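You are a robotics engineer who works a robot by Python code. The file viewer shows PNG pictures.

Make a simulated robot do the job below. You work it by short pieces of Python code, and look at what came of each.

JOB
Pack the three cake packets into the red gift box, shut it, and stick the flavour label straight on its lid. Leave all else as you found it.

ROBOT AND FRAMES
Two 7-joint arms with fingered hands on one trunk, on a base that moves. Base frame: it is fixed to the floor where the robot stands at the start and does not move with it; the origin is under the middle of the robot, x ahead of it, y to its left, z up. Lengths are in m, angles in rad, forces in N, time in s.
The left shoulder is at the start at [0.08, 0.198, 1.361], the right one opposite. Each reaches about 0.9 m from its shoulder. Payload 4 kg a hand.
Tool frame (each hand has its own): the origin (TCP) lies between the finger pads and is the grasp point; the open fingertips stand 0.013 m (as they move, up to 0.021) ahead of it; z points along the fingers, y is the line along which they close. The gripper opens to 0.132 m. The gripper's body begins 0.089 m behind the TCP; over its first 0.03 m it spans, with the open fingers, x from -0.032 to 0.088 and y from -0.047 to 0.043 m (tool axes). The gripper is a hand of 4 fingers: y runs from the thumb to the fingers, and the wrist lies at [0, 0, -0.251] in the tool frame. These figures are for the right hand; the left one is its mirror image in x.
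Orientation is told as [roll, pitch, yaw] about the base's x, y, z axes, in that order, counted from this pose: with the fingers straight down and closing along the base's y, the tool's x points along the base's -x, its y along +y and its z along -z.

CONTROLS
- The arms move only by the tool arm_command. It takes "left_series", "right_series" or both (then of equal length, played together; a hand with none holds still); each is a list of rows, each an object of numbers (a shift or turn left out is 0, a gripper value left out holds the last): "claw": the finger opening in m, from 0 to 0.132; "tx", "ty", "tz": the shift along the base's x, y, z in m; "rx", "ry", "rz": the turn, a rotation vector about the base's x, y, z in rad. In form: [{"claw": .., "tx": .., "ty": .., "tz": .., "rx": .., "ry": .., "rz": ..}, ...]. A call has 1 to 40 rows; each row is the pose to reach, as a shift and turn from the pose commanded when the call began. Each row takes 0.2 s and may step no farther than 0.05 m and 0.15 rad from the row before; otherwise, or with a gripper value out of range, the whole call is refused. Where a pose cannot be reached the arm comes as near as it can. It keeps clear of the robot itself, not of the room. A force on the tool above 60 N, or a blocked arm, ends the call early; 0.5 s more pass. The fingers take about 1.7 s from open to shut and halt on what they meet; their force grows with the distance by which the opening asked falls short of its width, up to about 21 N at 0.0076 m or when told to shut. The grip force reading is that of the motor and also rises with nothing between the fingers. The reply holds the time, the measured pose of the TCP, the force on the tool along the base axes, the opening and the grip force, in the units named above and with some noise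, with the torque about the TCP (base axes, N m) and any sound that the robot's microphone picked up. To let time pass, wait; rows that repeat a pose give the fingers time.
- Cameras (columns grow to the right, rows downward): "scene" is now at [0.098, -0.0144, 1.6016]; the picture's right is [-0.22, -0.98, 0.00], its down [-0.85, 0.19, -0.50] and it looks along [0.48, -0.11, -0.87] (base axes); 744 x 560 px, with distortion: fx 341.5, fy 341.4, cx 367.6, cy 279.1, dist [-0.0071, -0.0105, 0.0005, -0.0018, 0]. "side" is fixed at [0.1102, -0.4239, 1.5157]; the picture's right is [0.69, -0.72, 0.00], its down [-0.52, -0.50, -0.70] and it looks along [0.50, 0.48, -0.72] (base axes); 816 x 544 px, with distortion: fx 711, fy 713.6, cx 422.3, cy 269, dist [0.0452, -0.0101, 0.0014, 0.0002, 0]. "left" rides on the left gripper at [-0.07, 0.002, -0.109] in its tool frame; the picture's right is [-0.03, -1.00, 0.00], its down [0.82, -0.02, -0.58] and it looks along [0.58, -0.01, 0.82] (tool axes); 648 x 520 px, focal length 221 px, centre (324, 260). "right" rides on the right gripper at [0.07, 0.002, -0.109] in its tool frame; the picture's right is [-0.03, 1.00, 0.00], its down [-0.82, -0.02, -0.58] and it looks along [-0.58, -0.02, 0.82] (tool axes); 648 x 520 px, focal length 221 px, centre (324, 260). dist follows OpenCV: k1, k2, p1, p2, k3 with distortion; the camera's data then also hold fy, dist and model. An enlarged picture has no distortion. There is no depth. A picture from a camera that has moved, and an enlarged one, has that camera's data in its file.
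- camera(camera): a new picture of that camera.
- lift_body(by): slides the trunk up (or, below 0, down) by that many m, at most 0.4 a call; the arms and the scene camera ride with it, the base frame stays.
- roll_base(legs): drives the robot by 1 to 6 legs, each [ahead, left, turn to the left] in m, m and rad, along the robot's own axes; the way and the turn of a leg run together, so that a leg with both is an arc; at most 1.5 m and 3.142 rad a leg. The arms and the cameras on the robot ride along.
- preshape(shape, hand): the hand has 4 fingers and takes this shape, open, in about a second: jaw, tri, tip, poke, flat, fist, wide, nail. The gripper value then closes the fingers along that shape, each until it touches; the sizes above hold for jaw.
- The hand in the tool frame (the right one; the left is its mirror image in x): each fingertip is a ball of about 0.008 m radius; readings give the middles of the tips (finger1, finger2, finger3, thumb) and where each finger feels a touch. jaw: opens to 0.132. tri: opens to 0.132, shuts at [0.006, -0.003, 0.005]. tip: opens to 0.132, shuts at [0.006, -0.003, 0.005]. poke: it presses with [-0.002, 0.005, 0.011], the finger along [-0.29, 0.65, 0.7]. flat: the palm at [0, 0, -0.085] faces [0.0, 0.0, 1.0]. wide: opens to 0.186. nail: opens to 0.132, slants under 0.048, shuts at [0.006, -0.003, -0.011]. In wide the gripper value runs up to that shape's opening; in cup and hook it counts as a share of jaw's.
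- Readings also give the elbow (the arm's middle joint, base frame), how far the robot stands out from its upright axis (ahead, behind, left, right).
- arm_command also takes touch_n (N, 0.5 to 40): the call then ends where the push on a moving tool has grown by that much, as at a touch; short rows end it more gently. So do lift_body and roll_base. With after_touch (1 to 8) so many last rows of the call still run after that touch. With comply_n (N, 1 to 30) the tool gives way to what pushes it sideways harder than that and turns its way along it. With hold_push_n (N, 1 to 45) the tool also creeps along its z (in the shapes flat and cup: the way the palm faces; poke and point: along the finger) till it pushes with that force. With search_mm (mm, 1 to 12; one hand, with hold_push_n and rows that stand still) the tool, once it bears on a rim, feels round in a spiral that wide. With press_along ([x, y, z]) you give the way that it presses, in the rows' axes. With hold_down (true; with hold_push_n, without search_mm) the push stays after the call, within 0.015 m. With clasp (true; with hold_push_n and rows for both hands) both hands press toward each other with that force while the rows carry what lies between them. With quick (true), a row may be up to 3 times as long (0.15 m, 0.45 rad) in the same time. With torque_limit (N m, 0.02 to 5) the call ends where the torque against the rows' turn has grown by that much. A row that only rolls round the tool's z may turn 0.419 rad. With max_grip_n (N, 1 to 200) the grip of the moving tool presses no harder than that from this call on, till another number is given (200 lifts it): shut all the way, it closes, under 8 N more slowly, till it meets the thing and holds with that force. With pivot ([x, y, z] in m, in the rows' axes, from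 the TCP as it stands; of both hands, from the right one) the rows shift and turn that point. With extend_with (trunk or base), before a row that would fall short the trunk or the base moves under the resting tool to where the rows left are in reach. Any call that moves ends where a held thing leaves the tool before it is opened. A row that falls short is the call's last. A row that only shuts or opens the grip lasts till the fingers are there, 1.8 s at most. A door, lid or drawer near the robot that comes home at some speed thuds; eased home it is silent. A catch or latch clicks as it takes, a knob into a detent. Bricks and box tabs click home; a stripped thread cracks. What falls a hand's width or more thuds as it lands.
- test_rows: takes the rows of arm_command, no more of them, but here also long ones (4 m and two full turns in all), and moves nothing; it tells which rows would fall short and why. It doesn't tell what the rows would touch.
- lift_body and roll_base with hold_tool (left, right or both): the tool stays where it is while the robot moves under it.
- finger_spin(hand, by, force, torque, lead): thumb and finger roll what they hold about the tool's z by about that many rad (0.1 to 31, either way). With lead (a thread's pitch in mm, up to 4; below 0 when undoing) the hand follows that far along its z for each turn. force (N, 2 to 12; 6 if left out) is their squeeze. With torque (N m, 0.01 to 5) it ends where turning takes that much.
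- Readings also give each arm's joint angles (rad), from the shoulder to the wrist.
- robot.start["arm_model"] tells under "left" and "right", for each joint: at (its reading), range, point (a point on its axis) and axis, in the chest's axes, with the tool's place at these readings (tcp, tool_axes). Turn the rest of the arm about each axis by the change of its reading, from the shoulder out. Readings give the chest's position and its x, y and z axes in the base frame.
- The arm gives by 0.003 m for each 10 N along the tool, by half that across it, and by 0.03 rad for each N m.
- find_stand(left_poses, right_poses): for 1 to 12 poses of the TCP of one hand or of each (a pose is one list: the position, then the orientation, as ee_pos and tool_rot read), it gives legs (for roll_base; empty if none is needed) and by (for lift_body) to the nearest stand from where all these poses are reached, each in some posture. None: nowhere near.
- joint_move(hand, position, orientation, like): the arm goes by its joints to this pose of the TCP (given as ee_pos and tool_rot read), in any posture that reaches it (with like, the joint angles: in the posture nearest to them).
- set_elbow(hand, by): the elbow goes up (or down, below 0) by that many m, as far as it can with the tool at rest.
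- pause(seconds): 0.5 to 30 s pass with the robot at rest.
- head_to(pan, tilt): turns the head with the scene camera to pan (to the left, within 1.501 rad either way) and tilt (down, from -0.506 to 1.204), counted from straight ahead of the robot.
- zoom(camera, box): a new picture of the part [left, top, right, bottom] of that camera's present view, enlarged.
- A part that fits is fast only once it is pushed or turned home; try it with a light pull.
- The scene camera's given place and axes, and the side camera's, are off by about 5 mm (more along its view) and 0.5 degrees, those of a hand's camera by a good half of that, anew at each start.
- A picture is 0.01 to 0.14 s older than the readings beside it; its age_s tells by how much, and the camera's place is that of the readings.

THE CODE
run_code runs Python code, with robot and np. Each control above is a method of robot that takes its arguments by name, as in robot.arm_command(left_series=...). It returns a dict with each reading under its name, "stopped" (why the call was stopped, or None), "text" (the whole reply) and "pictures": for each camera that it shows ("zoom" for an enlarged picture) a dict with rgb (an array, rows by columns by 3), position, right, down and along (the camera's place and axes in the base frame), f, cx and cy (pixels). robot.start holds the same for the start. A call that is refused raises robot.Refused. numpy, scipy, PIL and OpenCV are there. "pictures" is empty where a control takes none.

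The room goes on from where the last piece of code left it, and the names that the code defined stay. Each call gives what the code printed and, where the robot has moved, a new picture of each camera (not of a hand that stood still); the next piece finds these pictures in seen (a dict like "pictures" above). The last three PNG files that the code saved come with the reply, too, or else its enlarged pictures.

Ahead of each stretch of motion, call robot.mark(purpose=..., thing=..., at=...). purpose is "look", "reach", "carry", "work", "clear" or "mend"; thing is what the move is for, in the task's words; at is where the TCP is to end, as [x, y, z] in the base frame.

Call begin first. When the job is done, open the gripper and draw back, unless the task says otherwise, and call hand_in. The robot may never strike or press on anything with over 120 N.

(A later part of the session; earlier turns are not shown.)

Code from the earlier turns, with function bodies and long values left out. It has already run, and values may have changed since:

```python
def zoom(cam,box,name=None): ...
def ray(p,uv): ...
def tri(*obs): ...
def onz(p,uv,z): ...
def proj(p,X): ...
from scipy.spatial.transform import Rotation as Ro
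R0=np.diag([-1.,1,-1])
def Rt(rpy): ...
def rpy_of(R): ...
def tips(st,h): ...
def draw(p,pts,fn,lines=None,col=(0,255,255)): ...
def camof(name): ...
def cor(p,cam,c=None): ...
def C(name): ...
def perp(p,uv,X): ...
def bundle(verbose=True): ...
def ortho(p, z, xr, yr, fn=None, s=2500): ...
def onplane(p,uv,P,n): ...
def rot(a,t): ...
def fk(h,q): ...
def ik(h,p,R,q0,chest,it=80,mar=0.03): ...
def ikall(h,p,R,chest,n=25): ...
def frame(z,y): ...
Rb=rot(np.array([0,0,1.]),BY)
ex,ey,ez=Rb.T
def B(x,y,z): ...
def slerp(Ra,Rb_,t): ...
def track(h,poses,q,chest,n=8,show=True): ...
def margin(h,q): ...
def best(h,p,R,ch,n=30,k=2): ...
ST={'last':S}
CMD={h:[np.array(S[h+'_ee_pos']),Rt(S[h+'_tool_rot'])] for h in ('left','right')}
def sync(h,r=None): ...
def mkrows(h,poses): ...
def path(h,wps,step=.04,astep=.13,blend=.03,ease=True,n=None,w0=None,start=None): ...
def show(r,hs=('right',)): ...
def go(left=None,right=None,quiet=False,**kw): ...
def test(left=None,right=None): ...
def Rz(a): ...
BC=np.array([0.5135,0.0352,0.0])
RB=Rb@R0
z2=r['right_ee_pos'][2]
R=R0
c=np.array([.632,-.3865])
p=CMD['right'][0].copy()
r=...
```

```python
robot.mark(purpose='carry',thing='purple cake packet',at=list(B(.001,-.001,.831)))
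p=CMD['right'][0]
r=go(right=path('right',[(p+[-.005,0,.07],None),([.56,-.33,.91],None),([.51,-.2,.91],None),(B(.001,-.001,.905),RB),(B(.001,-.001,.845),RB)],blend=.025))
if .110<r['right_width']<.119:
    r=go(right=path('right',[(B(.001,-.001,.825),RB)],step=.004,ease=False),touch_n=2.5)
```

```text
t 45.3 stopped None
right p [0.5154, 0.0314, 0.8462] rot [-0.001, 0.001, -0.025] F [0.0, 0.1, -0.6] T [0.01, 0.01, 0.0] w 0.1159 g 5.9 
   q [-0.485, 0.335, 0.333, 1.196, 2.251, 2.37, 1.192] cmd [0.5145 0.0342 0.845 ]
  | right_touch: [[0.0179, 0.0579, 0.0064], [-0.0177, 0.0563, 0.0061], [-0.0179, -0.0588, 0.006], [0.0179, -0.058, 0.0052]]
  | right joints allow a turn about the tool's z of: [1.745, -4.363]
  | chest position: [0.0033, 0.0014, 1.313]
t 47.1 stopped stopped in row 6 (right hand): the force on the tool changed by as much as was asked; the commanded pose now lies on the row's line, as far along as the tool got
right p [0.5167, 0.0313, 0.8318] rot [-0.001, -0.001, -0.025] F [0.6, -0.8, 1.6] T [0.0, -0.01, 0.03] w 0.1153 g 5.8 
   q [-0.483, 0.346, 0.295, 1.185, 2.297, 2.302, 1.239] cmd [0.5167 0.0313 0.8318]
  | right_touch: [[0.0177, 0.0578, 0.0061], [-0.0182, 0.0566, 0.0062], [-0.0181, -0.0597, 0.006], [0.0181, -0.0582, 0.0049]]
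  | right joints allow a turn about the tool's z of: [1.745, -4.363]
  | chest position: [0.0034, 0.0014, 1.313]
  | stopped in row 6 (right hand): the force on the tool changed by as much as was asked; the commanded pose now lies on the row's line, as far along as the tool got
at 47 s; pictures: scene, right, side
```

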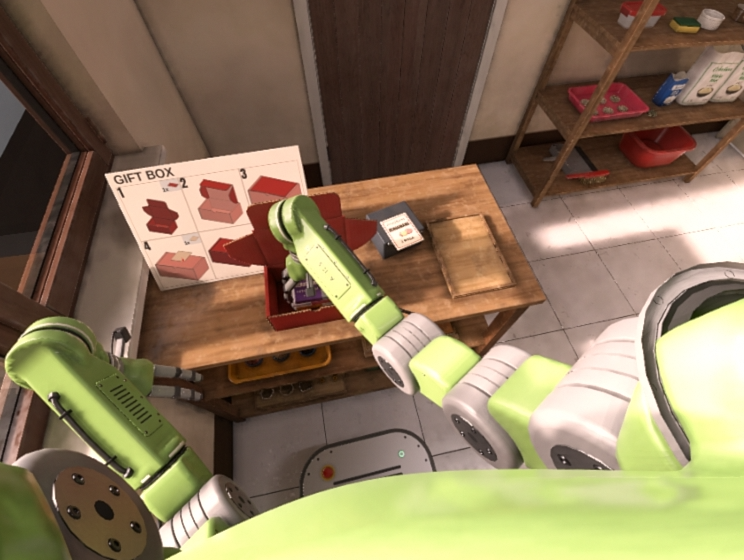

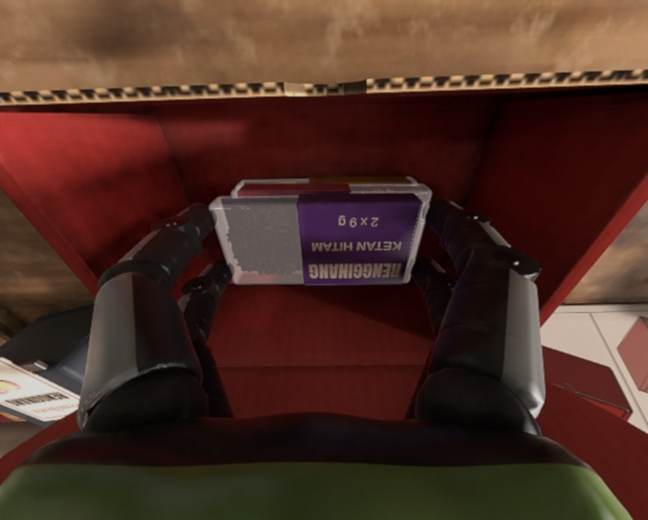

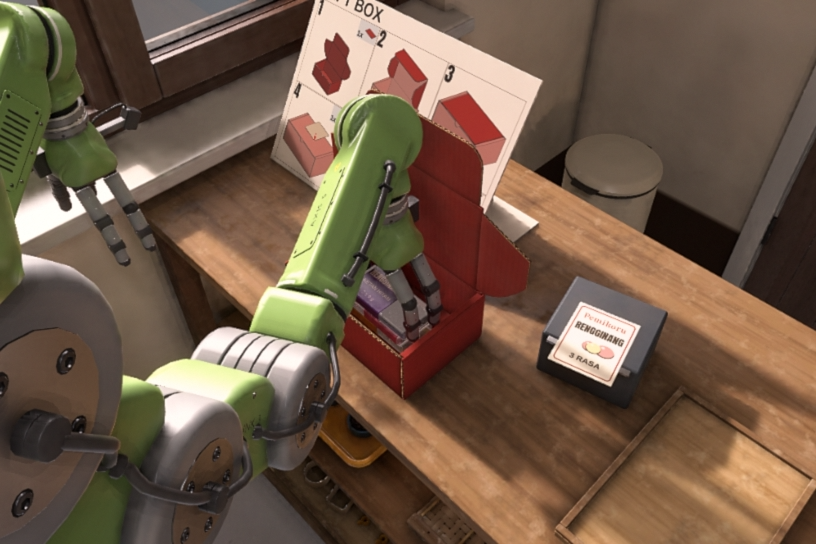

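```python
HX=0.0685;HZ=0.864;LL=0.134;TL=0.0735;HW=0.097
def handpts(h,w):
    sx=1 if h=='right' else -1
    P=[]
    for x in(-.018,.018):
        for s in(-1,1):
            a=np.array([x,s*(w/2+.008),.006]);b=np.array([x,s*.034,-.089])
            for t in np.linspace(0,1,8): P.append((a+(b-a)*t+[0,s*.006*np.sin(np.pi*t),0],.009+.003*t))
    for x in (-.015,.015):
        for y in(-.028,0,.028):
            for z in(-.105,-.125): P.append((np.array([x,y,z]),.02))
    for x in(.05,.073): P.append((np.array([sx*x,0,-.115]),.018))
    for z in(-.16,-.19): P.append((np.array([0,0,z]),.04))
    P.append((np.array([0,0,-.25]),.058))
    return np.array([p for p,_ in P]),np.array([r for _,r in P])
def boxd(X,lo,hi): return np.linalg.norm(np.maximum(np.maximum(np.array(lo)-X,X-np.array(hi)),0),axis=-1)
def clear_env(X,r,lid=True):
    Xb=(X-BC)@Rb;d={}
    d['table']=(boxd(X,[.385,-.6,.7],[.89,.46,.785])-r).min()
    d['box']=(boxd(Xb,[-.069,-.11,.78],[.069,.11,.865])-r).min()
    if lid: d['lid']=min((boxd(Xb,[.066,-.098,.86],[.071,.098,1.072])-r).min(),(boxd(Xb,[.066,-.17,.86],[.071,.17,.988])-r).min())
    Xd=(X-[.61,-.21,0])@Rz(.231)
    d['disp']=(boxd(Xd,[-.04,-.062,.78],[.1,.062,.857])-r).min()
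    cu=np.array([.14,0,.26]);cu/=np.linalg.norm(cu);cn=np.cross([0,1,0],cu)
    Xc=(X-[.624,0,.785]);d['card']=(boxd(np.stack([Xc@cu,Xc[:,1],Xc@cn],-1),[0,0,-.003],[.3,.43,.003])-r).min()
    d['sill']=min((boxd(X,[-.5,.455,.5],[.9,.7,.835])-r).min(),(boxd(X,[-.5,.56,.5],[.9,.9,2])-r).min())
    return d
def jsim(h,qa,qb,ch,w=.05,lid=True,n=11):
    Pn,rr=handpts(h,w)
    for t in np.linspace(0,1,n):
        p,R,P,_=fk(h,qa+(qb-qa)*t);p=p+ch
        d=clear_env(p+Pn@R.T,rr,lid);k=min(d,key=d.get)
        print(round(t,1),np.round(p,3),'z',np.round(R[:,2],2),k,round(d[k],3))
ch=np.array(ST['last']['chest position'])
Rs=frame(ey,ex);Rs=Rs if Rs[2,0]>0 else frame(ey,-ex)
print(Rs)
pB=B(HX,-.16,HZ+LL+.044)
qB=[q for q in best('right',pB,Rs,ch,k=1) if q[5]<0][0];print(qB)
qn=np.array(ST['last']['right_joint angles'])
for pA in (B(-.01,0,.91),B(-.03,-.2,.93),B(-.05,-.27,.95)):
    qA,e=ik('right',pA,RB,qn,ch);print(pA,qA,e);jsim('right',qA,qB,ch,.1)
```

```text
[[-0.      0.9997  0.024 ]
 [ 0.     -0.024   0.9997]
 [ 1.      0.      0.    ]]
[ 0.3549  0.3884  0.5089  0.6621  2.5092 -2.4447  0.9315]
[0.5035 0.0354 0.91  ] [-0.5029  0.2583  0.5571  1.2011  1.9819  2.7127  0.938 ] 4.7611557238822395e-05
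0.0 [0.504 0.035 0.91 ] z [ 0.  0. -1.] box 0.03
0.1 [ 0.604 -0.053  0.916] z [ 0.3  -0.22 -0.93] lid -0.02
0.2 [ 0.698 -0.12   0.954] z [ 0.59 -0.34 -0.73] lid -0.019
0.3 [ 0.775 -0.16   1.012] z [ 0.82 -0.34 -0.45] lid -0.003
0.4 [ 0.823 -0.172  1.078] z [ 0.96 -0.22 -0.14] lid 0.009
0.5 [ 0.839 -0.162  1.138] z [ 0.99 -0.01  0.14] lid 0.041
0.6 [ 0.823 -0.139  1.178] z [0.9  0.25 0.35] lid 0.065
0.7 [ 0.778 -0.114  1.191] z [0.72 0.53 0.45] lid 0.085
0.8 [ 0.714 -0.097  1.171] z [0.48 0.77 0.42] lid 0.106
0.9 [ 0.644 -0.099  1.119] z [0.24 0.94 0.26] lid 0.04
1.0 [ 0.578 -0.126  1.042] z [ 0.02  1.   -0.  ] lid 0.055
[ 0.4787 -0.164   0.93  ] [-0.0812 -0.2529  1.1357  1.1691  1.8751  2.8298  0.4097] 1.7033983620856387e-05
0.0 [ 0.479 -0.164  0.93 ] z [-0. -0. -1.] box 0.058
0.1 [ 0.537 -0.265  0.932] z [ 0.16 -0.34 -0.93] disp 0.046
0.2 [ 0.611 -0.338  0.965] z [ 0.4  -0.55 -0.73] disp 0.06
0.3 [ 0.687 -0.373  1.02 ] z [ 0.64 -0.62 -0.45] lid 0.116
0.4 [ 0.75  -0.367  1.081] z [ 0.85 -0.51 -0.15] lid 0.112
0.5 [ 0.788 -0.326  1.137] z [ 0.96 -0.26  0.13] lid 0.114
0.6 [ 0.793 -0.266  1.175] z [0.94 0.07 0.34] lid 0.122
0.7 [ 0.764 -0.201  1.187] z [0.8  0.42 0.43] lid 0.134
0.8 [ 0.71  -0.148  1.167] z [0.56 0.72 0.41] lid 0.124
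0.9 [ 0.642 -0.121  1.117] z [0.28 0.93 0.25] lid 0.044
1.0 [ 0.578 -0.126  1.042] z [ 0.02  1.   -0.  ] lid 0.055
[ 0.457  -0.2335  0.95  ] [ 0.099  -0.4178  1.3694  1.101   1.8726  2.8323  0.2271] 1.606445601065563e-05
0.0 [ 0.457 -0.234  0.95 ] z [ 0. -0. -1.] lid 0.098
0.1 [ 0.5   -0.335  0.948] z [ 0.11 -0.36 -0.93] disp 0.09
0.2 [ 0.567 -0.41   0.978] z [ 0.31 -0.61 -0.73] disp 0.11
0.3 [ 0.644 -0.445  1.029] z [ 0.56 -0.69 -0.45] lid 0.16
0.4 [ 0.714 -0.435  1.088] z [ 0.79 -0.6  -0.15] lid 0.153
0.5 [ 0.762 -0.387  1.142] z [ 0.93 -0.35  0.13] lid 0.151
0.6 [ 0.777 -0.315  1.178] z [ 0.94 -0.    0.34] lid 0.152
0.7 [ 0.756 -0.236  1.188] z [0.82 0.37 0.43] lid 0.157
0.8 [ 0.707 -0.17   1.168] z [0.59 0.7  0.41] lid 0.134
0.9 [ 0.642 -0.13   1.117] z [0.3  0.92 0.25] lid 0.048
1.0 [ 0.578 -0.126  1.042] z [ 0.02  1.   -0.  ] lid 0.055
at 47 s; pictures: none, as the robot has not moved
```

```python
from scipy.interpolate import CubicSpline,PchipInterpolator
def jpath(h,Q,ch,step=.042,astep=.135,T=None):
    Q=np.array(Q);T=np.linspace(0,1,len(Q)) if T is None else T
    sp=CubicSpline(T,Q,bc_type='natural');ts=np.linspace(0,1,400)
    F=[fk(h,sp(t))[:2] for t in ts]
    L=np.r_[0,np.cumsum([max(np.linalg.norm(b[0]-a[0])/step,np.linalg.norm(Ro.from_matrix(b[1]@a[1].T).as_rotvec())/astep) for a,b in zip(F,F[1:])])]
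    n=int(np.ceil(L[-1]));tt=np.interp(np.linspace(0,L[-1],n+1)[1:],L,ts)
    return [(fk(h,sp(t))[0]+ch,fk(h,sp(t))[1]) for t in tt],[sp(t) for t in tt]
def checkpath(h,ps,w=.05,lid=True,every=1):
    for i,q in enumerate(ps):
        Pn,rr=handpts(h,q[2] if len(q)>2 and q[2] is not None else w)
        d=clear_env(q[0]+Pn@q[1].T,rr,lid);k=min(d,key=d.get)
        if i%every==0 or i==len(ps)-1: print(i,np.round(q[0],3),'z',np.round(q[1][:,2],2),k,round(d[k],3))
pA=B(-.02,-.13,.92)
qA,e=ik('right',pA,RB,qn,ch);print(qA,e)
qM=np.array([0.2,-0.45,0.75,1.35,2.2,0,0.7]);print(fk('right',qM)[0]+ch,fk('right',qM)[1][:,2])
ps,qs=jpath('right',[qA,qM,qB],ch)
checkpath('right',ps,.08,every=2);print(len(ps))
pre=path('right',[(B(0,0,.905),RB),(pA,RB)],ease=False)
print(len(pre))
test(right=pre+ps+[(pB,rot(ex,-.5)@Rs)])
```

```text
[-0.2449 -0.0963  0.9428  1.2055  1.8749  2.8303  0.5731] 1.8243109222228543e-05
[ 0.6398 -0.3093  1.0208] [ 0.9769 -0.198   0.0799]
0 [ 0.497 -0.133  0.908] z [ 0.04 -0.1  -0.99] box 0.025
2 [ 0.514 -0.21   0.895] z [ 0.15 -0.3  -0.94] disp 0.027
4 [ 0.532 -0.274  0.894] z [ 0.28 -0.46 -0.84] disp 0.025
6 [ 0.553 -0.323  0.905] z [ 0.43 -0.57 -0.7 ] disp 0.022
8 [ 0.574 -0.354  0.924] z [ 0.58 -0.61 -0.54] disp 0.041
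10 [ 0.596 -0.365  0.948] z [ 0.72 -0.58 -0.37] disp 0.062
12 [ 0.615 -0.358  0.975] z [ 0.85 -0.49 -0.2 ] disp 0.078
14 [ 0.631 -0.336  1.001] z [ 0.94 -0.34 -0.04] disp 0.091
16 [ 0.642 -0.302  1.025] z [ 0.98 -0.16  0.11] disp 0.105
18 [ 0.647 -0.262  1.046] z [0.97 0.05 0.23] lid 0.104
20 [ 0.646 -0.22   1.062] z [0.91 0.27 0.32] lid 0.088
22 [ 0.639 -0.182  1.072] z [0.8  0.48 0.37] lid 0.075
24 [ 0.627 -0.15   1.076] z [0.64 0.67 0.37] lid 0.046
26 [ 0.612 -0.128  1.073] z [0.46 0.83 0.32] lid 0.027
28 [ 0.597 -0.118  1.064] z [0.28 0.93 0.22] lid 0.033
30 [ 0.583 -0.12   1.05 ] z [0.1  0.99 0.08] lid 0.052
31 [ 0.578 -0.126  1.042] z [ 0.02  1.   -0.  ] lid 0.049
32
6
right hand would fall short: row 31, 32, 33, 34, 35, 36, 37, 38, 39 (row 31: joint 5, 6 at its end (1 is at the shoulder); short by 0.006 m and 1.658 rad; another posture of the arm reaches the last pose; with extend_with the robot looks for a place from which the rows are in reach)
right fingertips at the last pose, as now bent (base frame): [[0.641, -0.113, 1.054], [0.64, -0.131, 1.023], [0.513, -0.128, 1.022], [0.512, -0.11, 1.054]]
at 47 s; pictures: scene, side
```

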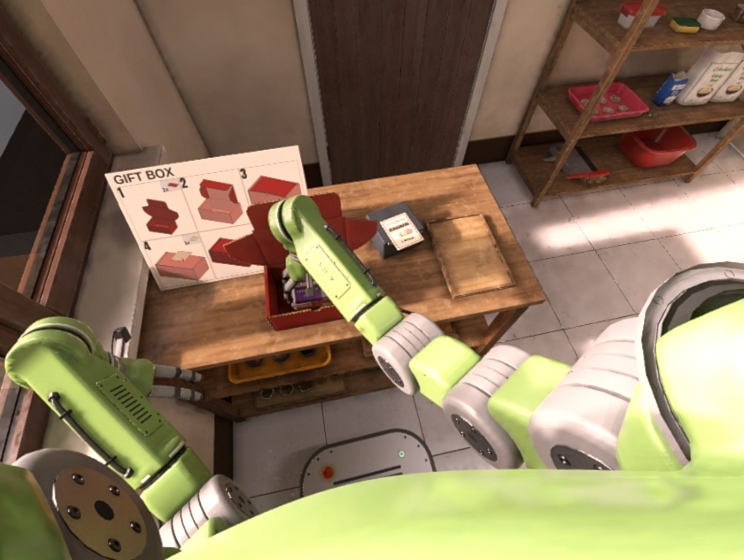

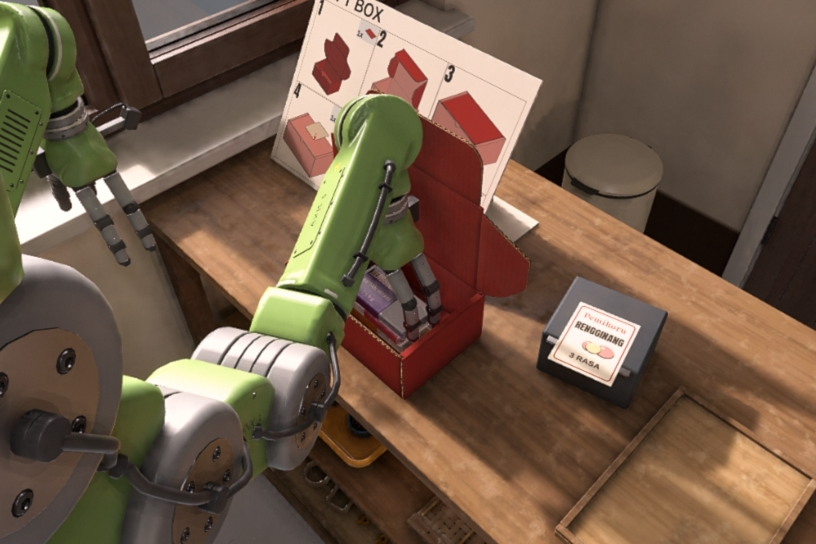

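```python
q1=np.array([0.15,-0.35,0.90,1.36,1.95,1.6,0.55])
p1,R1,_,_=fk('right',q1);p1=p1+ch;print(p1,R1[:,2])
ps=path('right',[(B(0,0,.915),RB,.13),(B(-.015,-.15,.93),slerp(RB,R1,.2),.11),(p1,R1,.04)],blend=.03,w0=.13)
checkpath('right',ps,every=2)
test(right=ps)
jsim('right',q1,qB,ch,.04)
```

```text
[ 0.5293 -0.4263  0.944 ] [ 0.3596 -0.7004 -0.6165]
0 [0.516 0.032 0.856] z [ 0. -0. -1.] box -0.009
2 [0.511 0.015 0.916] z [ 0.01 -0.02 -1.  ] lid 0.029
4 [ 0.501 -0.063  0.925] z [ 0.04 -0.11 -0.99] box 0.037
6 [ 0.498 -0.142  0.931] z [ 0.08 -0.23 -0.97] box 0.038
8 [ 0.507 -0.221  0.935] z [ 0.15 -0.39 -0.91] lid 0.056
10 [ 0.515 -0.3    0.938] z [ 0.23 -0.53 -0.82] disp 0.067
12 [ 0.524 -0.379  0.942] z [ 0.31 -0.64 -0.7 ] disp 0.097
14 [ 0.529 -0.426  0.944] z [ 0.36 -0.7  -0.62] table 0.123
every row is in reach
right fingertips at the last pose, as now bent (base frame): [[0.503, -0.398, 0.888], [0.536, -0.385, 0.892], [0.558, -0.461, 0.991], [0.525, -0.476, 0.988]]
0.0 [ 0.529 -0.426  0.944] z [ 0.36 -0.7  -0.62] table 0.123
0.1 [ 0.597 -0.442  0.987] z [ 0.56 -0.72 -0.4 ] lid 0.142
0.2 [ 0.66  -0.432  1.034] z [ 0.75 -0.64 -0.18] lid 0.135
0.3 [ 0.711 -0.399  1.078] z [ 0.89 -0.46  0.03] lid 0.132
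0.4 [ 0.743 -0.349  1.116] z [ 0.96 -0.21  0.21] lid 0.133
0.5 [ 0.752 -0.29   1.143] z [0.94 0.07 0.34] lid 0.136
0.6 [ 0.741 -0.231  1.155] z [0.84 0.36 0.41] lid 0.143
0.7 [ 0.711 -0.179  1.151] z [0.67 0.62 0.41] lid 0.134
0.8 [ 0.668 -0.142  1.13 ] z [0.46 0.82 0.33] lid 0.088
0.9 [ 0.621 -0.124  1.092] z [0.23 0.95 0.19] lid 0.037
1.0 [ 0.578 -0.126  1.042] z [ 0.02  1.   -0.  ] lid 0.035
at 47 s; pictures: scene, side
```

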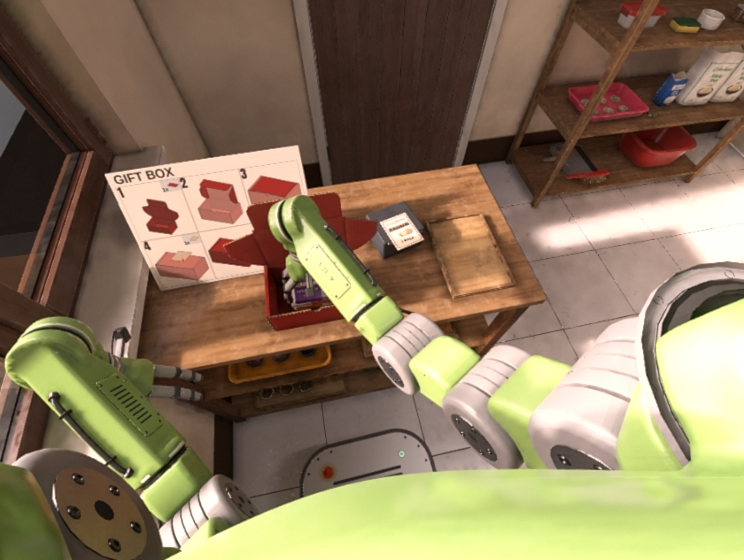

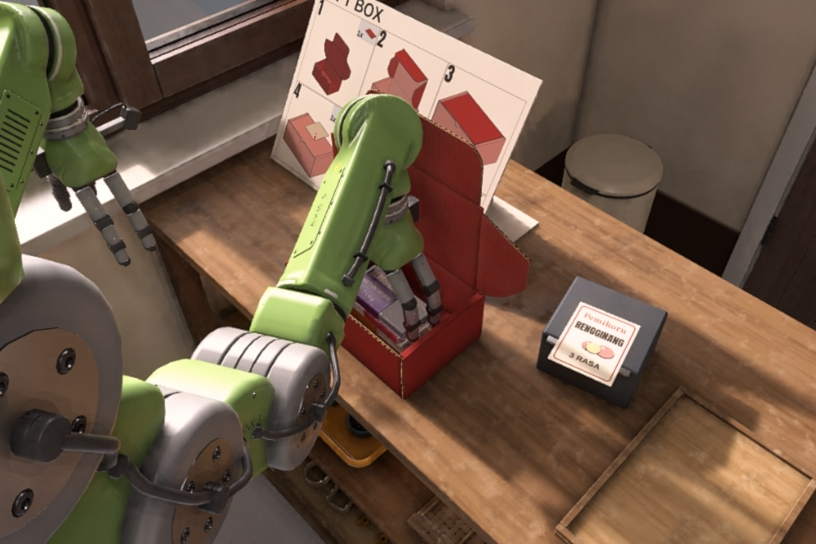

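```python
def jdev(h,qa,qb):
    P=np.array([fk(h,qa+(qb-qa)*t)[0] for t in np.linspace(0,1,21)]);a,b=P[0],P[-1]
    t=np.clip((P-a)@(b-a)/((b-a)@(b-a)),0,1)
    return np.linalg.norm(P-a-t[:,None]*(b-a),axis=1).max(),min(a[2],b[2])-P[:,2].min(),np.linalg.norm(np.diff(P,axis=0),axis=1).sum()
for q1 in ([0.1,-0.3,0.8,1.35,2.45,1.0,0.5],[0.1,-0.3,0.8,1.35,2.3,.7,0.5],[0.1,-0.25,0.8,1.3,2.2,.5,0.6],[0.15,-0.1,0.7,1.3,2.4,.9,0.6]):
    q1=np.array(q1);p1,R1,_,_=fk('right',q1);p1=p1+ch
    print(q1,p1,R1[:,2],np.round(jdev('right',q1,qB),3))
    ps=path('right',[(B(0,0,.915),RB,.13),(B(-.015,-.16,.935),rot(np.array([1,.3,0]),-.3)@RB,.11),(p1,R1,.04)],blend=.03,w0=.13)
    print(len(ps),min(min(clear_env(q[0]+handpts('right',q[2])[0]@q[1].T,handpts('right',q[2])[1]).values()) for q in ps[2:]));test(right=ps)
```

```text
[ 0.1  -0.3   0.8   1.35  2.45  1.    0.5 ] [ 0.6436 -0.3313  0.9517] [ 0.7848 -0.3915 -0.4804] [0.208 0.    0.553]
16 0.015669740337078273
every row is in reach
right fingertips at the last pose, as now bent (base frame): [[0.619, -0.317, 0.89], [0.639, -0.289, 0.9], [0.675, -0.349, 1.006], [0.656, -0.378, 0.998]]
[ 0.1  -0.3   0.8   1.35  2.3   0.7   0.5 ] [ 0.6665 -0.3429  1.0215] [ 0.876  -0.4377 -0.2027] [0.169 0.    0.464]
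19 0.011560239091648194
every row is in reach
right fingertips at the last pose, as now bent (base frame): [[0.652, -0.353, 0.956], [0.668, -0.321, 0.958], [0.69, -0.337, 1.083], [0.673, -0.369, 1.082]]
[ 0.1  -0.25  0.8   1.3   2.2   0.5   0.6 ] [ 0.6912 -0.3343  1.0696] [ 0.9171 -0.3979 -0.0251] [0.145 0.    0.415]
21 0.004094367227540278
every row is in reach
right fingertips at the last pose, as now bent (base frame): [[0.686, -0.355, 1.006], [0.7, -0.322, 1.005], [0.705, -0.317, 1.132], [0.691, -0.35, 1.134]]
[ 0.15 -0.1   0.7   1.3   2.4   0.9   0.6 ] [ 0.691  -0.374   1.0058] [ 0.8154 -0.4642 -0.3459] [0.198 0.    0.548]
17 0.0074575067173408265
every row is in reach
right fingertips at the last pose, as now bent (base frame): [[0.677, -0.362, 0.941], [0.697, -0.334, 0.952], [0.713, -0.391, 1.065], [0.693, -0.419, 1.055]]
at 47 s; pictures: scene, side
```

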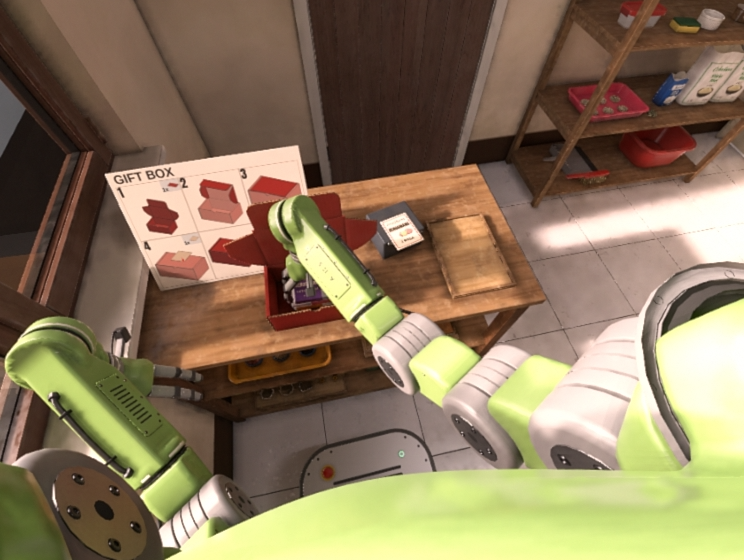

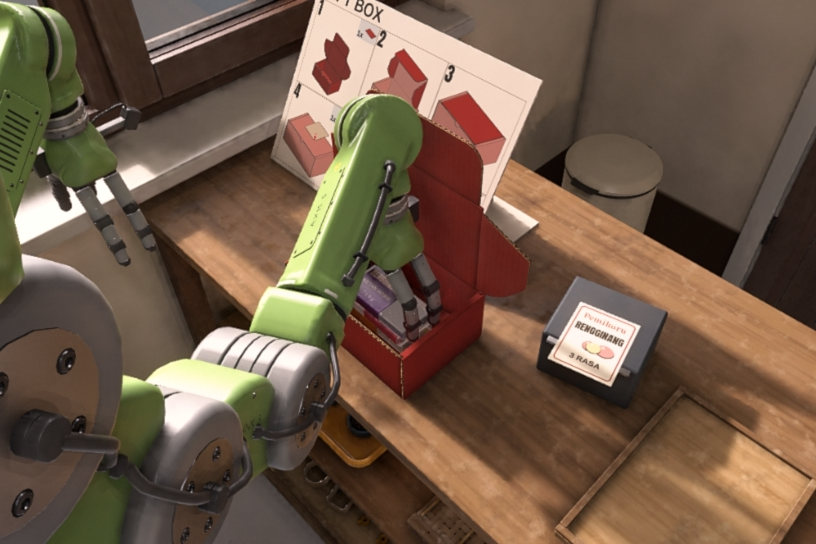

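```python
q1=np.array([0.1,-0.3,0.8,1.35,2.3,.7,0.5]);p1,R1,_,_=fk('right',q1);p1=p1+ch
robot.mark(purpose='clear',thing='purple cake packet',at=list(B(0,0,.9)))
p=CMD['right'][0]
r=go(right=[(p,RB,.13),(p+[0,0,.002],RB,.13),(p+[0,0,.015],RB,.13),(p+[0,0,.04],RB,.13)],quiet=True)
ps=path('right',[(B(0,0,.92),RB,.13),(B(-.02,-.23,.94),rot(np.array([1,.6,0]),-.4)@RB,.09),(p1,R1,.03)],blend=.04,w0=.13)
print(len(ps),min(min(clear_env(q[0]+handpts('right',q[2])[0]@q[1].T,handpts('right',q[2])[1]).values()) for q in ps[1:]))
t=robot.test_rows(right_series=mkrows('right',ps))['text'];print(t)
if 'every row is in reach' in t:
    robot.mark(purpose='reach',thing='front flap of the gift box lid',at=list(B(HX,-.07,HZ+LL+.044)))
    r=go(right=ps)
    qa=np.array(r['right_joint angles']);ch=np.array(r['chest position'])
    qB=ik('right',pB,Rs,qB,ch)[0]
    print(qB,jdev('right',qa,qB));jsim('right',qa,qB,ch,.03)
```

```text
19 0.029949876698416346
every row is in reach
right fingertips at the last pose, as now bent (base frame): [[0.65, -0.352, 0.948], [0.667, -0.32, 0.949], [0.691, -0.337, 1.09], [0.674, -0.371, 1.09]]
t 53.2 stopped None
right p [0.6666, -0.3424, 1.022] rot [-1.366, -0.033, 1.097] F [0.0, -0.5, 0.2] T [-0.01, -0.01, -0.05] w 0.0288 g 0.1 
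   q [0.096, -0.147, 0.503, 1.566, 2.33, 0.77, 0.417] cmd [ 0.6665 -0.3429  1.0215]
  | right joints allow a turn about the tool's z of: [2.618, -4.014]
  | chest position: [0.0025, -0.0006, 1.312]
[ 0.3507  0.3893  0.5089  0.6635  2.5042 -2.4366  0.9279] (np.float64(0.17621938937941767), np.float64(0.0), np.float64(0.478392682562359))
0.0 [ 0.667 -0.344  1.022] z [ 0.88 -0.44 -0.2 ] lid 0.12
0.1 [ 0.699 -0.334  1.068] z [ 0.94 -0.35  0.01] lid 0.115
0.2 [ 0.722 -0.312  1.109] z [ 0.96 -0.22  0.2 ] lid 0.111
0.3 [ 0.732 -0.281  1.143] z [ 0.94 -0.04  0.35] lid 0.111
0.4 [ 0.732 -0.245  1.166] z [0.88 0.16 0.46] lid 0.115
0.5 [ 0.721 -0.207  1.176] z [0.78 0.37 0.51] lid 0.122
0.6 [ 0.701 -0.171  1.172] z [0.65 0.57 0.51] lid 0.123
0.7 [ 0.674 -0.143  1.155] z [0.5  0.74 0.45] lid 0.103
0.8 [ 0.642 -0.124  1.126] z [0.34 0.88 0.34] lid 0.063
0.9 [ 0.609 -0.118  1.088] z [0.17 0.97 0.18] lid 0.032
1.0 [ 0.578 -0.126  1.042] z [0.02 1.   0.  ] lid 0.032
at 53 s; pictures: scene, right, side
```

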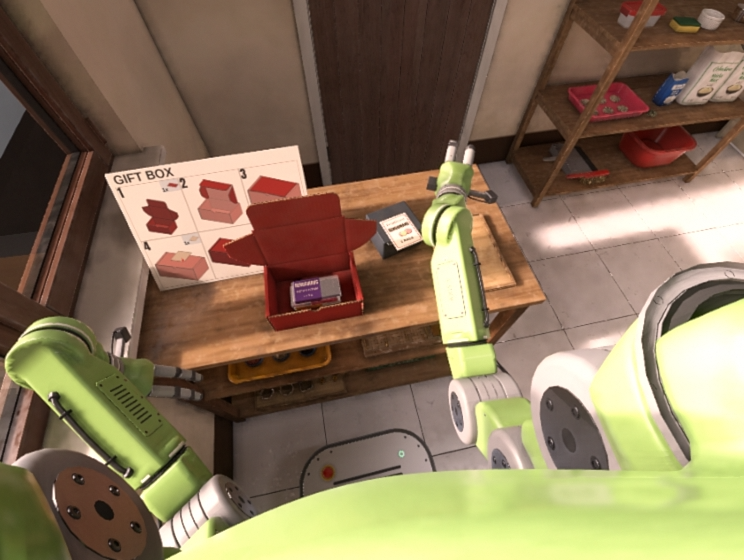

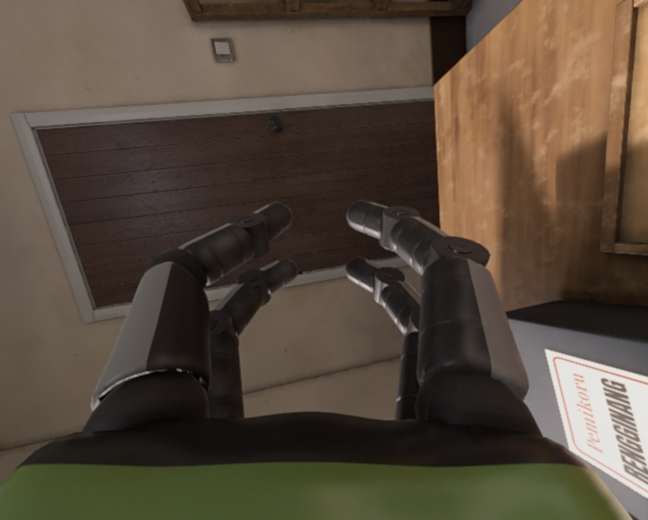

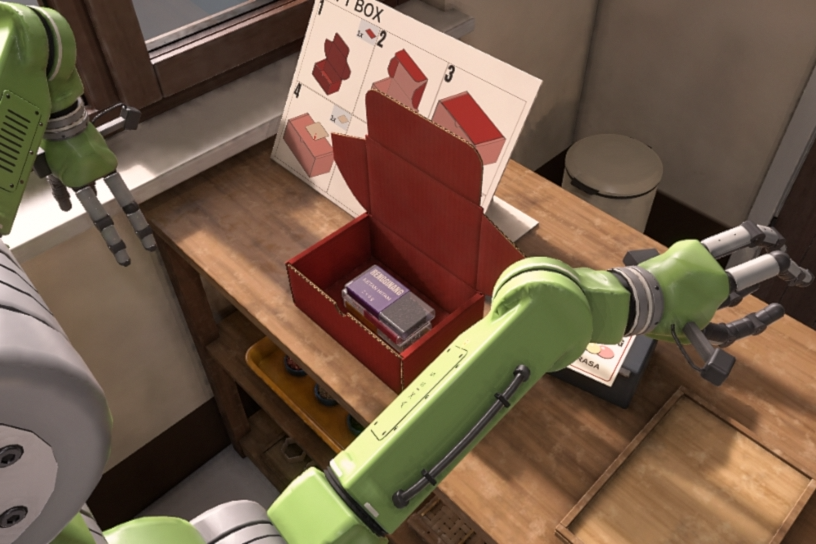

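```python
r=ST['last'];print(r['right_fingertips'])
pT,RT=np.array(r['right_ee_pos']),Rt(r['right_tool_rot'])
pc=cor(seen['right'],'right')
for n,uv,x in [('PIP disc',(462,250),.029),('DIP disc',(402,213),.028),('tip',(362,215),.018),('PIP outer',(490,258),.018),('prox outer',(528,385),.018),('prox inner',(421,290),.018),('prox inner base',(420,380),.018)]:
    X=onplane(pc,uv,pT+RT[:,0]*x,RT[:,0]);print(n,(X-pT)@RT)
zoom('scene',[395,130,519,230],'s_hand');zoom('side',[600,200,816,400],'d_hand');zoom('side',[280,200,500,400],'d_in3')
```

```text
[[0.018, 0.0215, 0.0054], [-0.0174, 0.0228, 0.0048], [-0.0184, -0.0227, 0.0048], [0.018, -0.0232, 0.0049]]
PIP disc [ 0.029   0.0459 -0.0488]
DIP disc [ 0.028   0.0367 -0.0173]
tip [0.018  0.0234 0.0044]
PIP outer [ 0.018   0.0656 -0.0377]
prox outer [ 0.018   0.0454 -0.0837]
prox inner [ 0.018   0.0338 -0.0546]
prox inner base [ 0.018   0.0236 -0.0824]
at 53 s; pictures: 082_zoom.png, 083_zoom.png, 084_zoom.png
```

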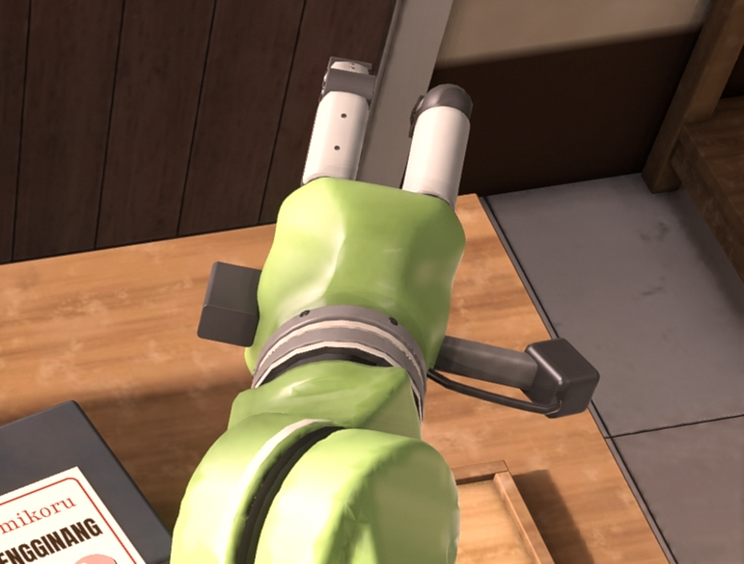

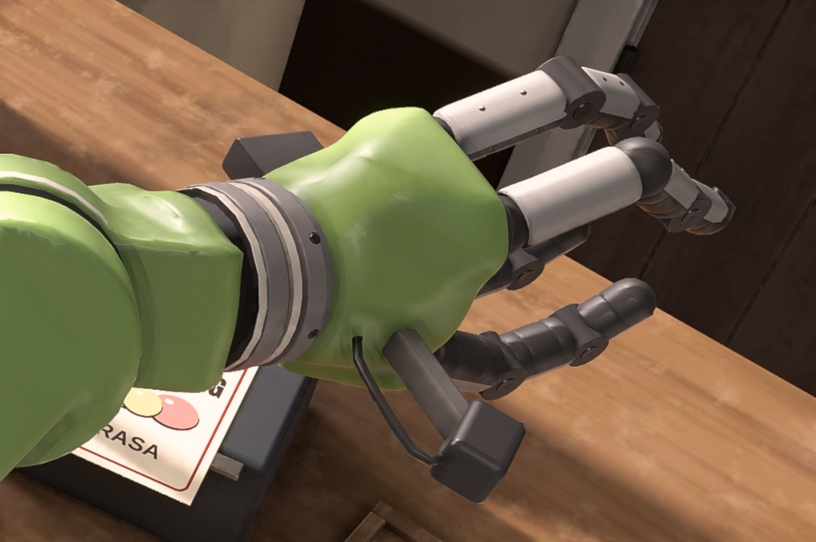

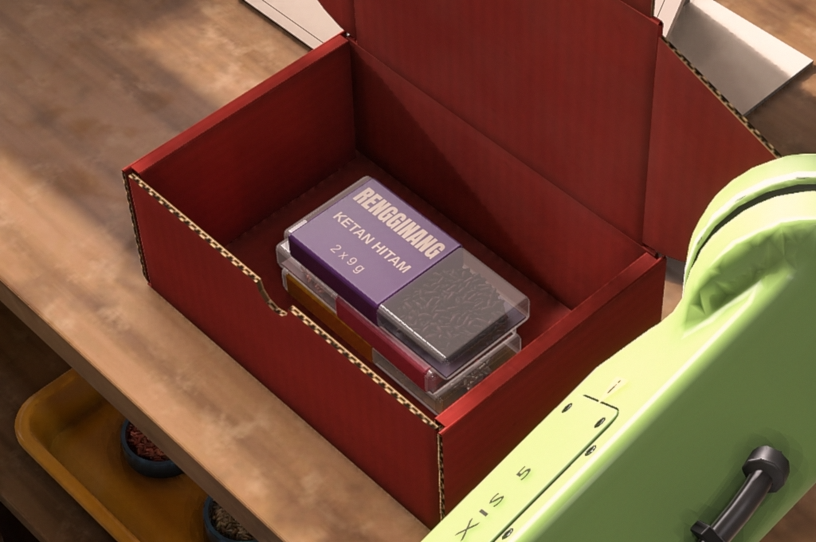

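```python
X,_=tri((C('s_hand'),(214,262)),(C('d_hand'),(236,140)));print((X-pT)@RT,_)
def handpts(h,w):
    sx=1 if h=='right' else -1
    P=[];t=w/2+.008
    pip=np.interp(t,[.008,.023,.074],[.040,.046,.066]);dip=np.interp(t,[.008,.023,.074],[.025,.0367,.076])
    for x in(-.018,.018):
        for s in(-1,1):
            K=np.array([[x,s*t,.005],[x,s*dip,-.017],[x,s*pip,-.049],[x,s*.034,-.087]]);rr=[.0085,.010,.0115,.0115]
            for i in range(3):
                for u in(0,.33,.66): P.append((K[i]+(K[i+1]-K[i])*u,rr[i]+(rr[i+1]-rr[i])*u))
    for x in (-.015,.015):
        for y in(-.028,0,.028):
            for z in(-.105,-.125): P.append((np.array([x,y,z]),.02))
    for x in(.05,.073): P.append((np.array([sx*x,0,-.115]),.018))
    P.append((np.array([-sx*.042,0,-.125]),.02))
    for z in(-.16,-.19): P.append((np.array([0,0,z]),.04))
    P.append((np.array([0,0,-.25]),.058))
    return np.array([p for p,_ in P]),np.array([r for _,r in P])
pB=B(HX+.002,-.155,HZ+LL+.043)
qB=ik('right',pB,Rs,qB,ch)[0];jsim('right',qa,qB,ch,.03,n=6)
r=robot.joint_move(hand='right',position=list(map(float,pB)),orientation=list(map(float,rpy_of(Rs))),like=list(map(float,qB)))
ST['last']=r;CMD['right']=[pB.copy(),Rs.copy()];show(r)
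print(Rt(r['right_tool_rot']))
```

```text
[-0.0493 -0.0153 -0.1348] [0.0083, 0.0083]
0.0 [ 0.667 -0.344  1.022] z [ 0.88 -0.44 -0.2 ] lid 0.11
0.2 [ 0.722 -0.312  1.108] z [ 0.96 -0.22  0.19] lid 0.11
0.4 [ 0.733 -0.243  1.164] z [0.88 0.16 0.45] lid 0.113
0.6 [ 0.703 -0.169  1.17 ] z [0.66 0.57 0.5 ] lid 0.102
0.8 [ 0.645 -0.12   1.124] z [0.34 0.88 0.33] lid 0.059
1.0 [ 0.58  -0.121  1.041] z [ 0.02  1.   -0.  ] lid 0.031
solution.py:74: UserWarning: Gimbal lock detected. Setting third angle to zero since it is not possible to uniquely determine all angles.
t 57.3 stopped None
right p [0.582, -0.1223, 1.0423] rot [-2.653, 1.568, 2.037] F [0.2, 0.5, -0.5] T [-0.01, 0.0, -0.01] w 0.0285 g 0.1 
   q [0.342, 0.466, 0.288, 0.859, 2.512, -2.421, 0.969] cmd [ 0.5803 -0.1214  1.041 ]
  | chest position: [0.0035, -0.0004, 1.3118]
[[ 0.0013  0.9997  0.0224]
 [-0.0025 -0.0224  0.9997]
 [ 1.     -0.0013  0.0025]]
at 57 s; pictures: scene, right, side
```

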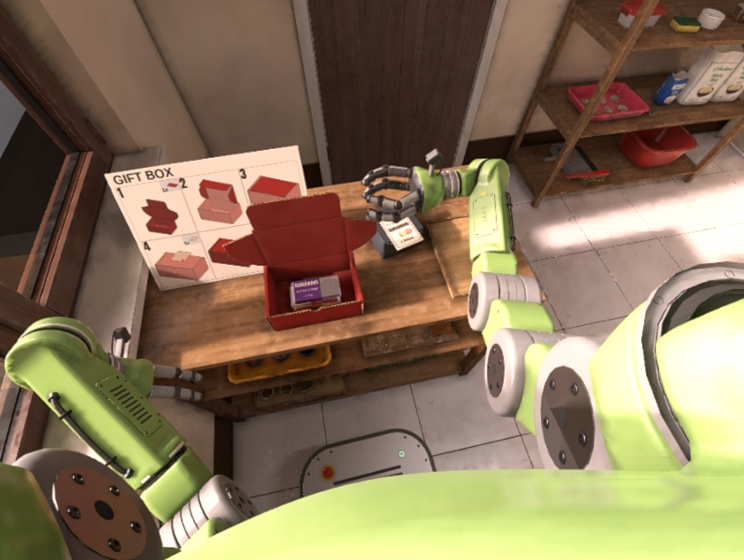

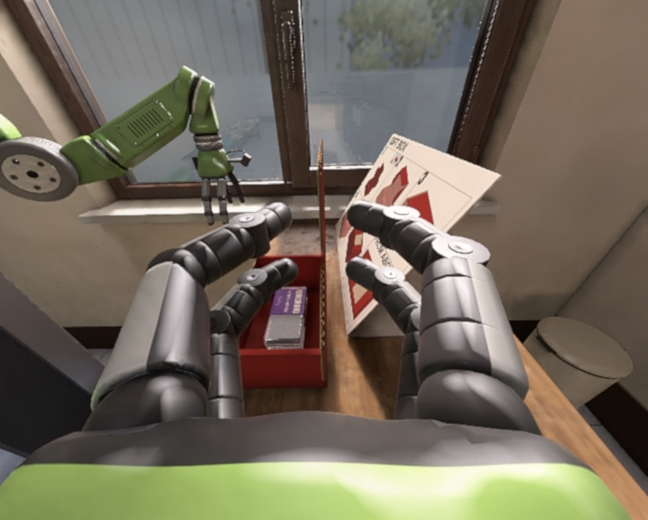

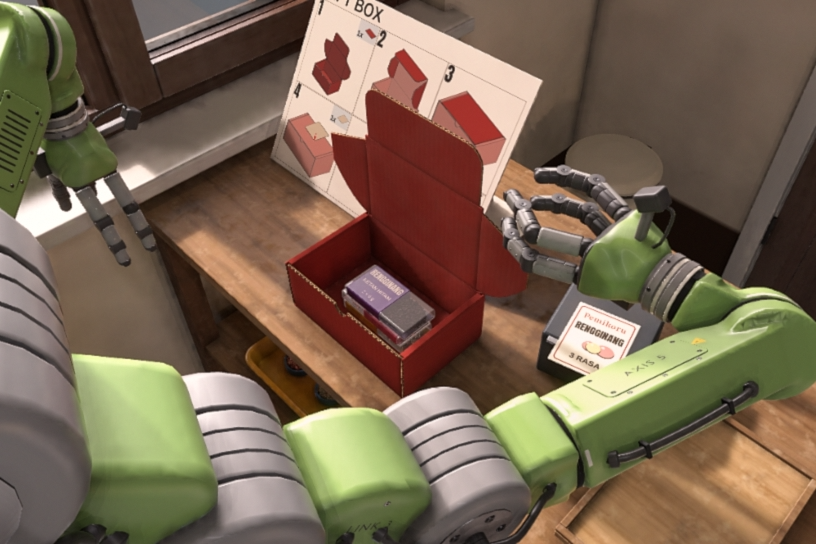

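```python
import warnings;warnings.filterwarnings('ignore')
def cre(y=0): return B(HX+.0015,y,HZ+LL)
pts=[B(HX,-HW,HZ),B(HX,-HW,HZ+LL),B(HX,HW,HZ+LL),B(HX,-.075,HZ+LL+TL),B(HX,.075,HZ+LL+TL),B(HX,-.167,HZ+.1),B(-.0685,-.1095,HZ),B(.0685,-.1095,.785)]
zoom('right',[220,125,430,400],'r_lid');draw(C('r_lid'),pts,'a.png')
zoom('side',[350,70,560,260],'d_lid');draw(C('d_lid'),pts+list(tips(ST['last'],'right')),'b.png')
zoom('scene',[270,150,420,270],'s_lid');draw(C('s_lid'),pts+list(tips(ST['last'],'right')),'c.png')
```

```text
at 57 s; pictures: a.png, b.png, c.png
```

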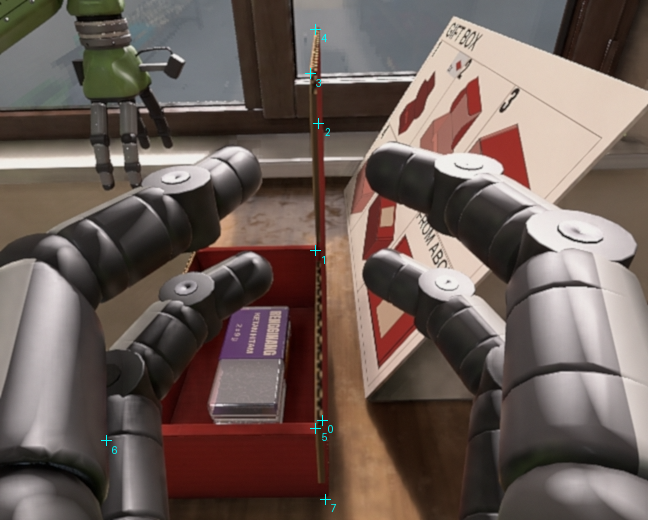

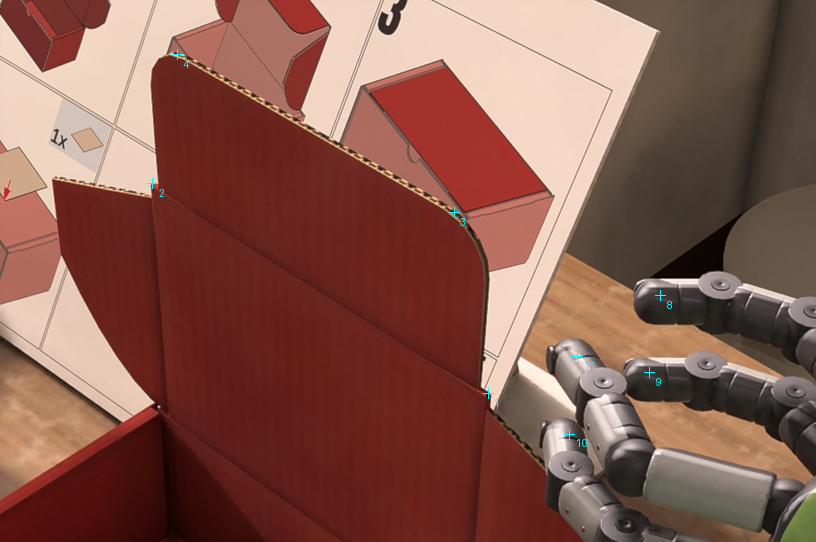

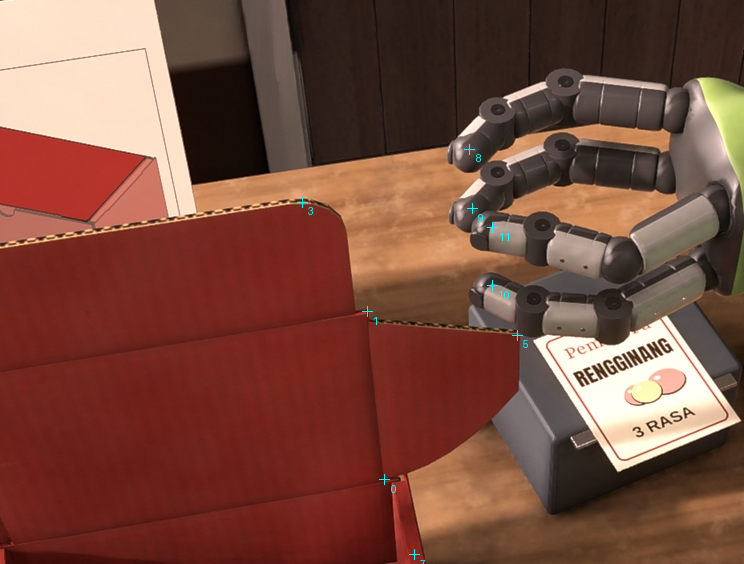

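```python
tp=tips(ST['last'],'right');print(proj(C('r_lid'),(tp[0]+tp[3])/2),proj(C('r_lid'),(tp[1]+tp[2])/2))
CX=HX+.001
def fork(th,r=.043,y=-.075,yaw=0,lag=0,dn=0):
    Q=rot(-ey,np.radians(th));u=Q@ez;n=Q@(-ex)
    R=rot(-ey,np.radians(th-lag))@Rs
    R=rot(R[:,0],np.radians(yaw))@R
    tip=B(CX,y+.005,HZ+LL)+u*r+n*dn
    return tip-R[:,2]*.005,R
def lidclear(p,R,w):
    Pn,rr=handpts('right',w);Xb=(p+Pn@R.T-BC)@Rb
    d1=(boxd(Xb,[CX-.0013,-.097,HZ],[CX+.0013,.097,HZ+LL])-rr).min()
    d2=min((boxd(Xb,[CX-.0013,-.097-s,HZ],[CX+.0013,-.097,HZ+.124-.34*s])-rr).min() for s in np.linspace(0.005,.07,8))
    return round(d1,4),round(d2,4)
for yaw in (0,8,-8):
    print(yaw,[(th,lidclear(*fork(th,yaw=yaw),.004)) for th in (0,90,100,110,120)])
```

```text
[318.6199 173.3769] [321.7421 275.7433]
0 [(0, (np.float64(0.018), np.float64(0.028))), (90, (np.float64(0.0137), np.float64(0.0103))), (100, (np.float64(0.0082), np.float64(0.0047))), (110, (np.float64(0.0023), np.float64(-0.0033))), (120, (np.float64(-0.0032), np.float64(-0.0115)))]
8 [(0, (np.float64(0.0179), np.float64(0.03))), (90, (np.float64(0.0137), np.float64(0.0122))), (100, (np.float64(0.0093), np.float64(0.0061))), (110, (np.float64(0.0042), np.float64(-0.0006))), (120, (np.float64(-0.0013), np.float64(-0.0076)))]
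-8 [(0, (np.float64(0.0179), np.float64(0.03))), (90, (np.float64(0.0132), np.float64(0.0079))), (100, (np.float64(0.0067), np.float64(0.0004))), (110, (np.float64(-0.0004), np.float64(-0.0069))), (120, (np.float64(-0.0077), np.float64(-0.0118)))]
at 57 s; pictures: none, as the robot has not moved
```

```python
CX=HX+.002
p,R=fork(0)
roll=[fork(th,yaw=8*np.clip((th-40)/60,0,1)) for th in np.linspace(0,108,15)[1:]]
test(right=[(p,R)]+roll)
r=go(right=path('right',[(p-ey*.03,R,.02),(p,R,.012)],step=.025)+[(p,R,.004)],max_grip_n=5)
print(r['right_fingertips'])
```

```text
every row is in reach
right fingertips at the last pose, as now bent (base frame): [[0.517, -0.032, 1.001], [0.552, -0.033, 1.012], [0.565, -0.039, 0.969], [0.531, -0.038, 0.958]]
t 59.6 stopped None
right p [0.5821, -0.0403, 1.0398] rot [-2.561, 1.567, 2.129] F [-0.4, 0.9, 0.4] T [0.01, 0.02, 0.01] w 0.0065 g 4.7 
   q [0.19, 0.374, 0.318, 0.965, 2.339, -2.157, 0.84] cmd [ 0.5822 -0.0415  1.041 ]
  | right_touch: [[0.0183, 0.0012, 0.0048], [-0.0181, 0.0014, 0.004], [-0.0181, -0.0015, 0.0038], [0.0171, -0.0022, 0.0043]]
  | right joints allow a turn about the tool's z of: [2.269, -3.84]
  | chest position: [0.0033, 0.0, 1.3118]
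[[0.018, 0.0079, 0.0026], [-0.0177, 0.0077, 0.004], [-0.0181, -0.0084, 0.004], [0.0174, -0.0091, 0.0038]]
at 60 s; pictures: scene, right, side
```

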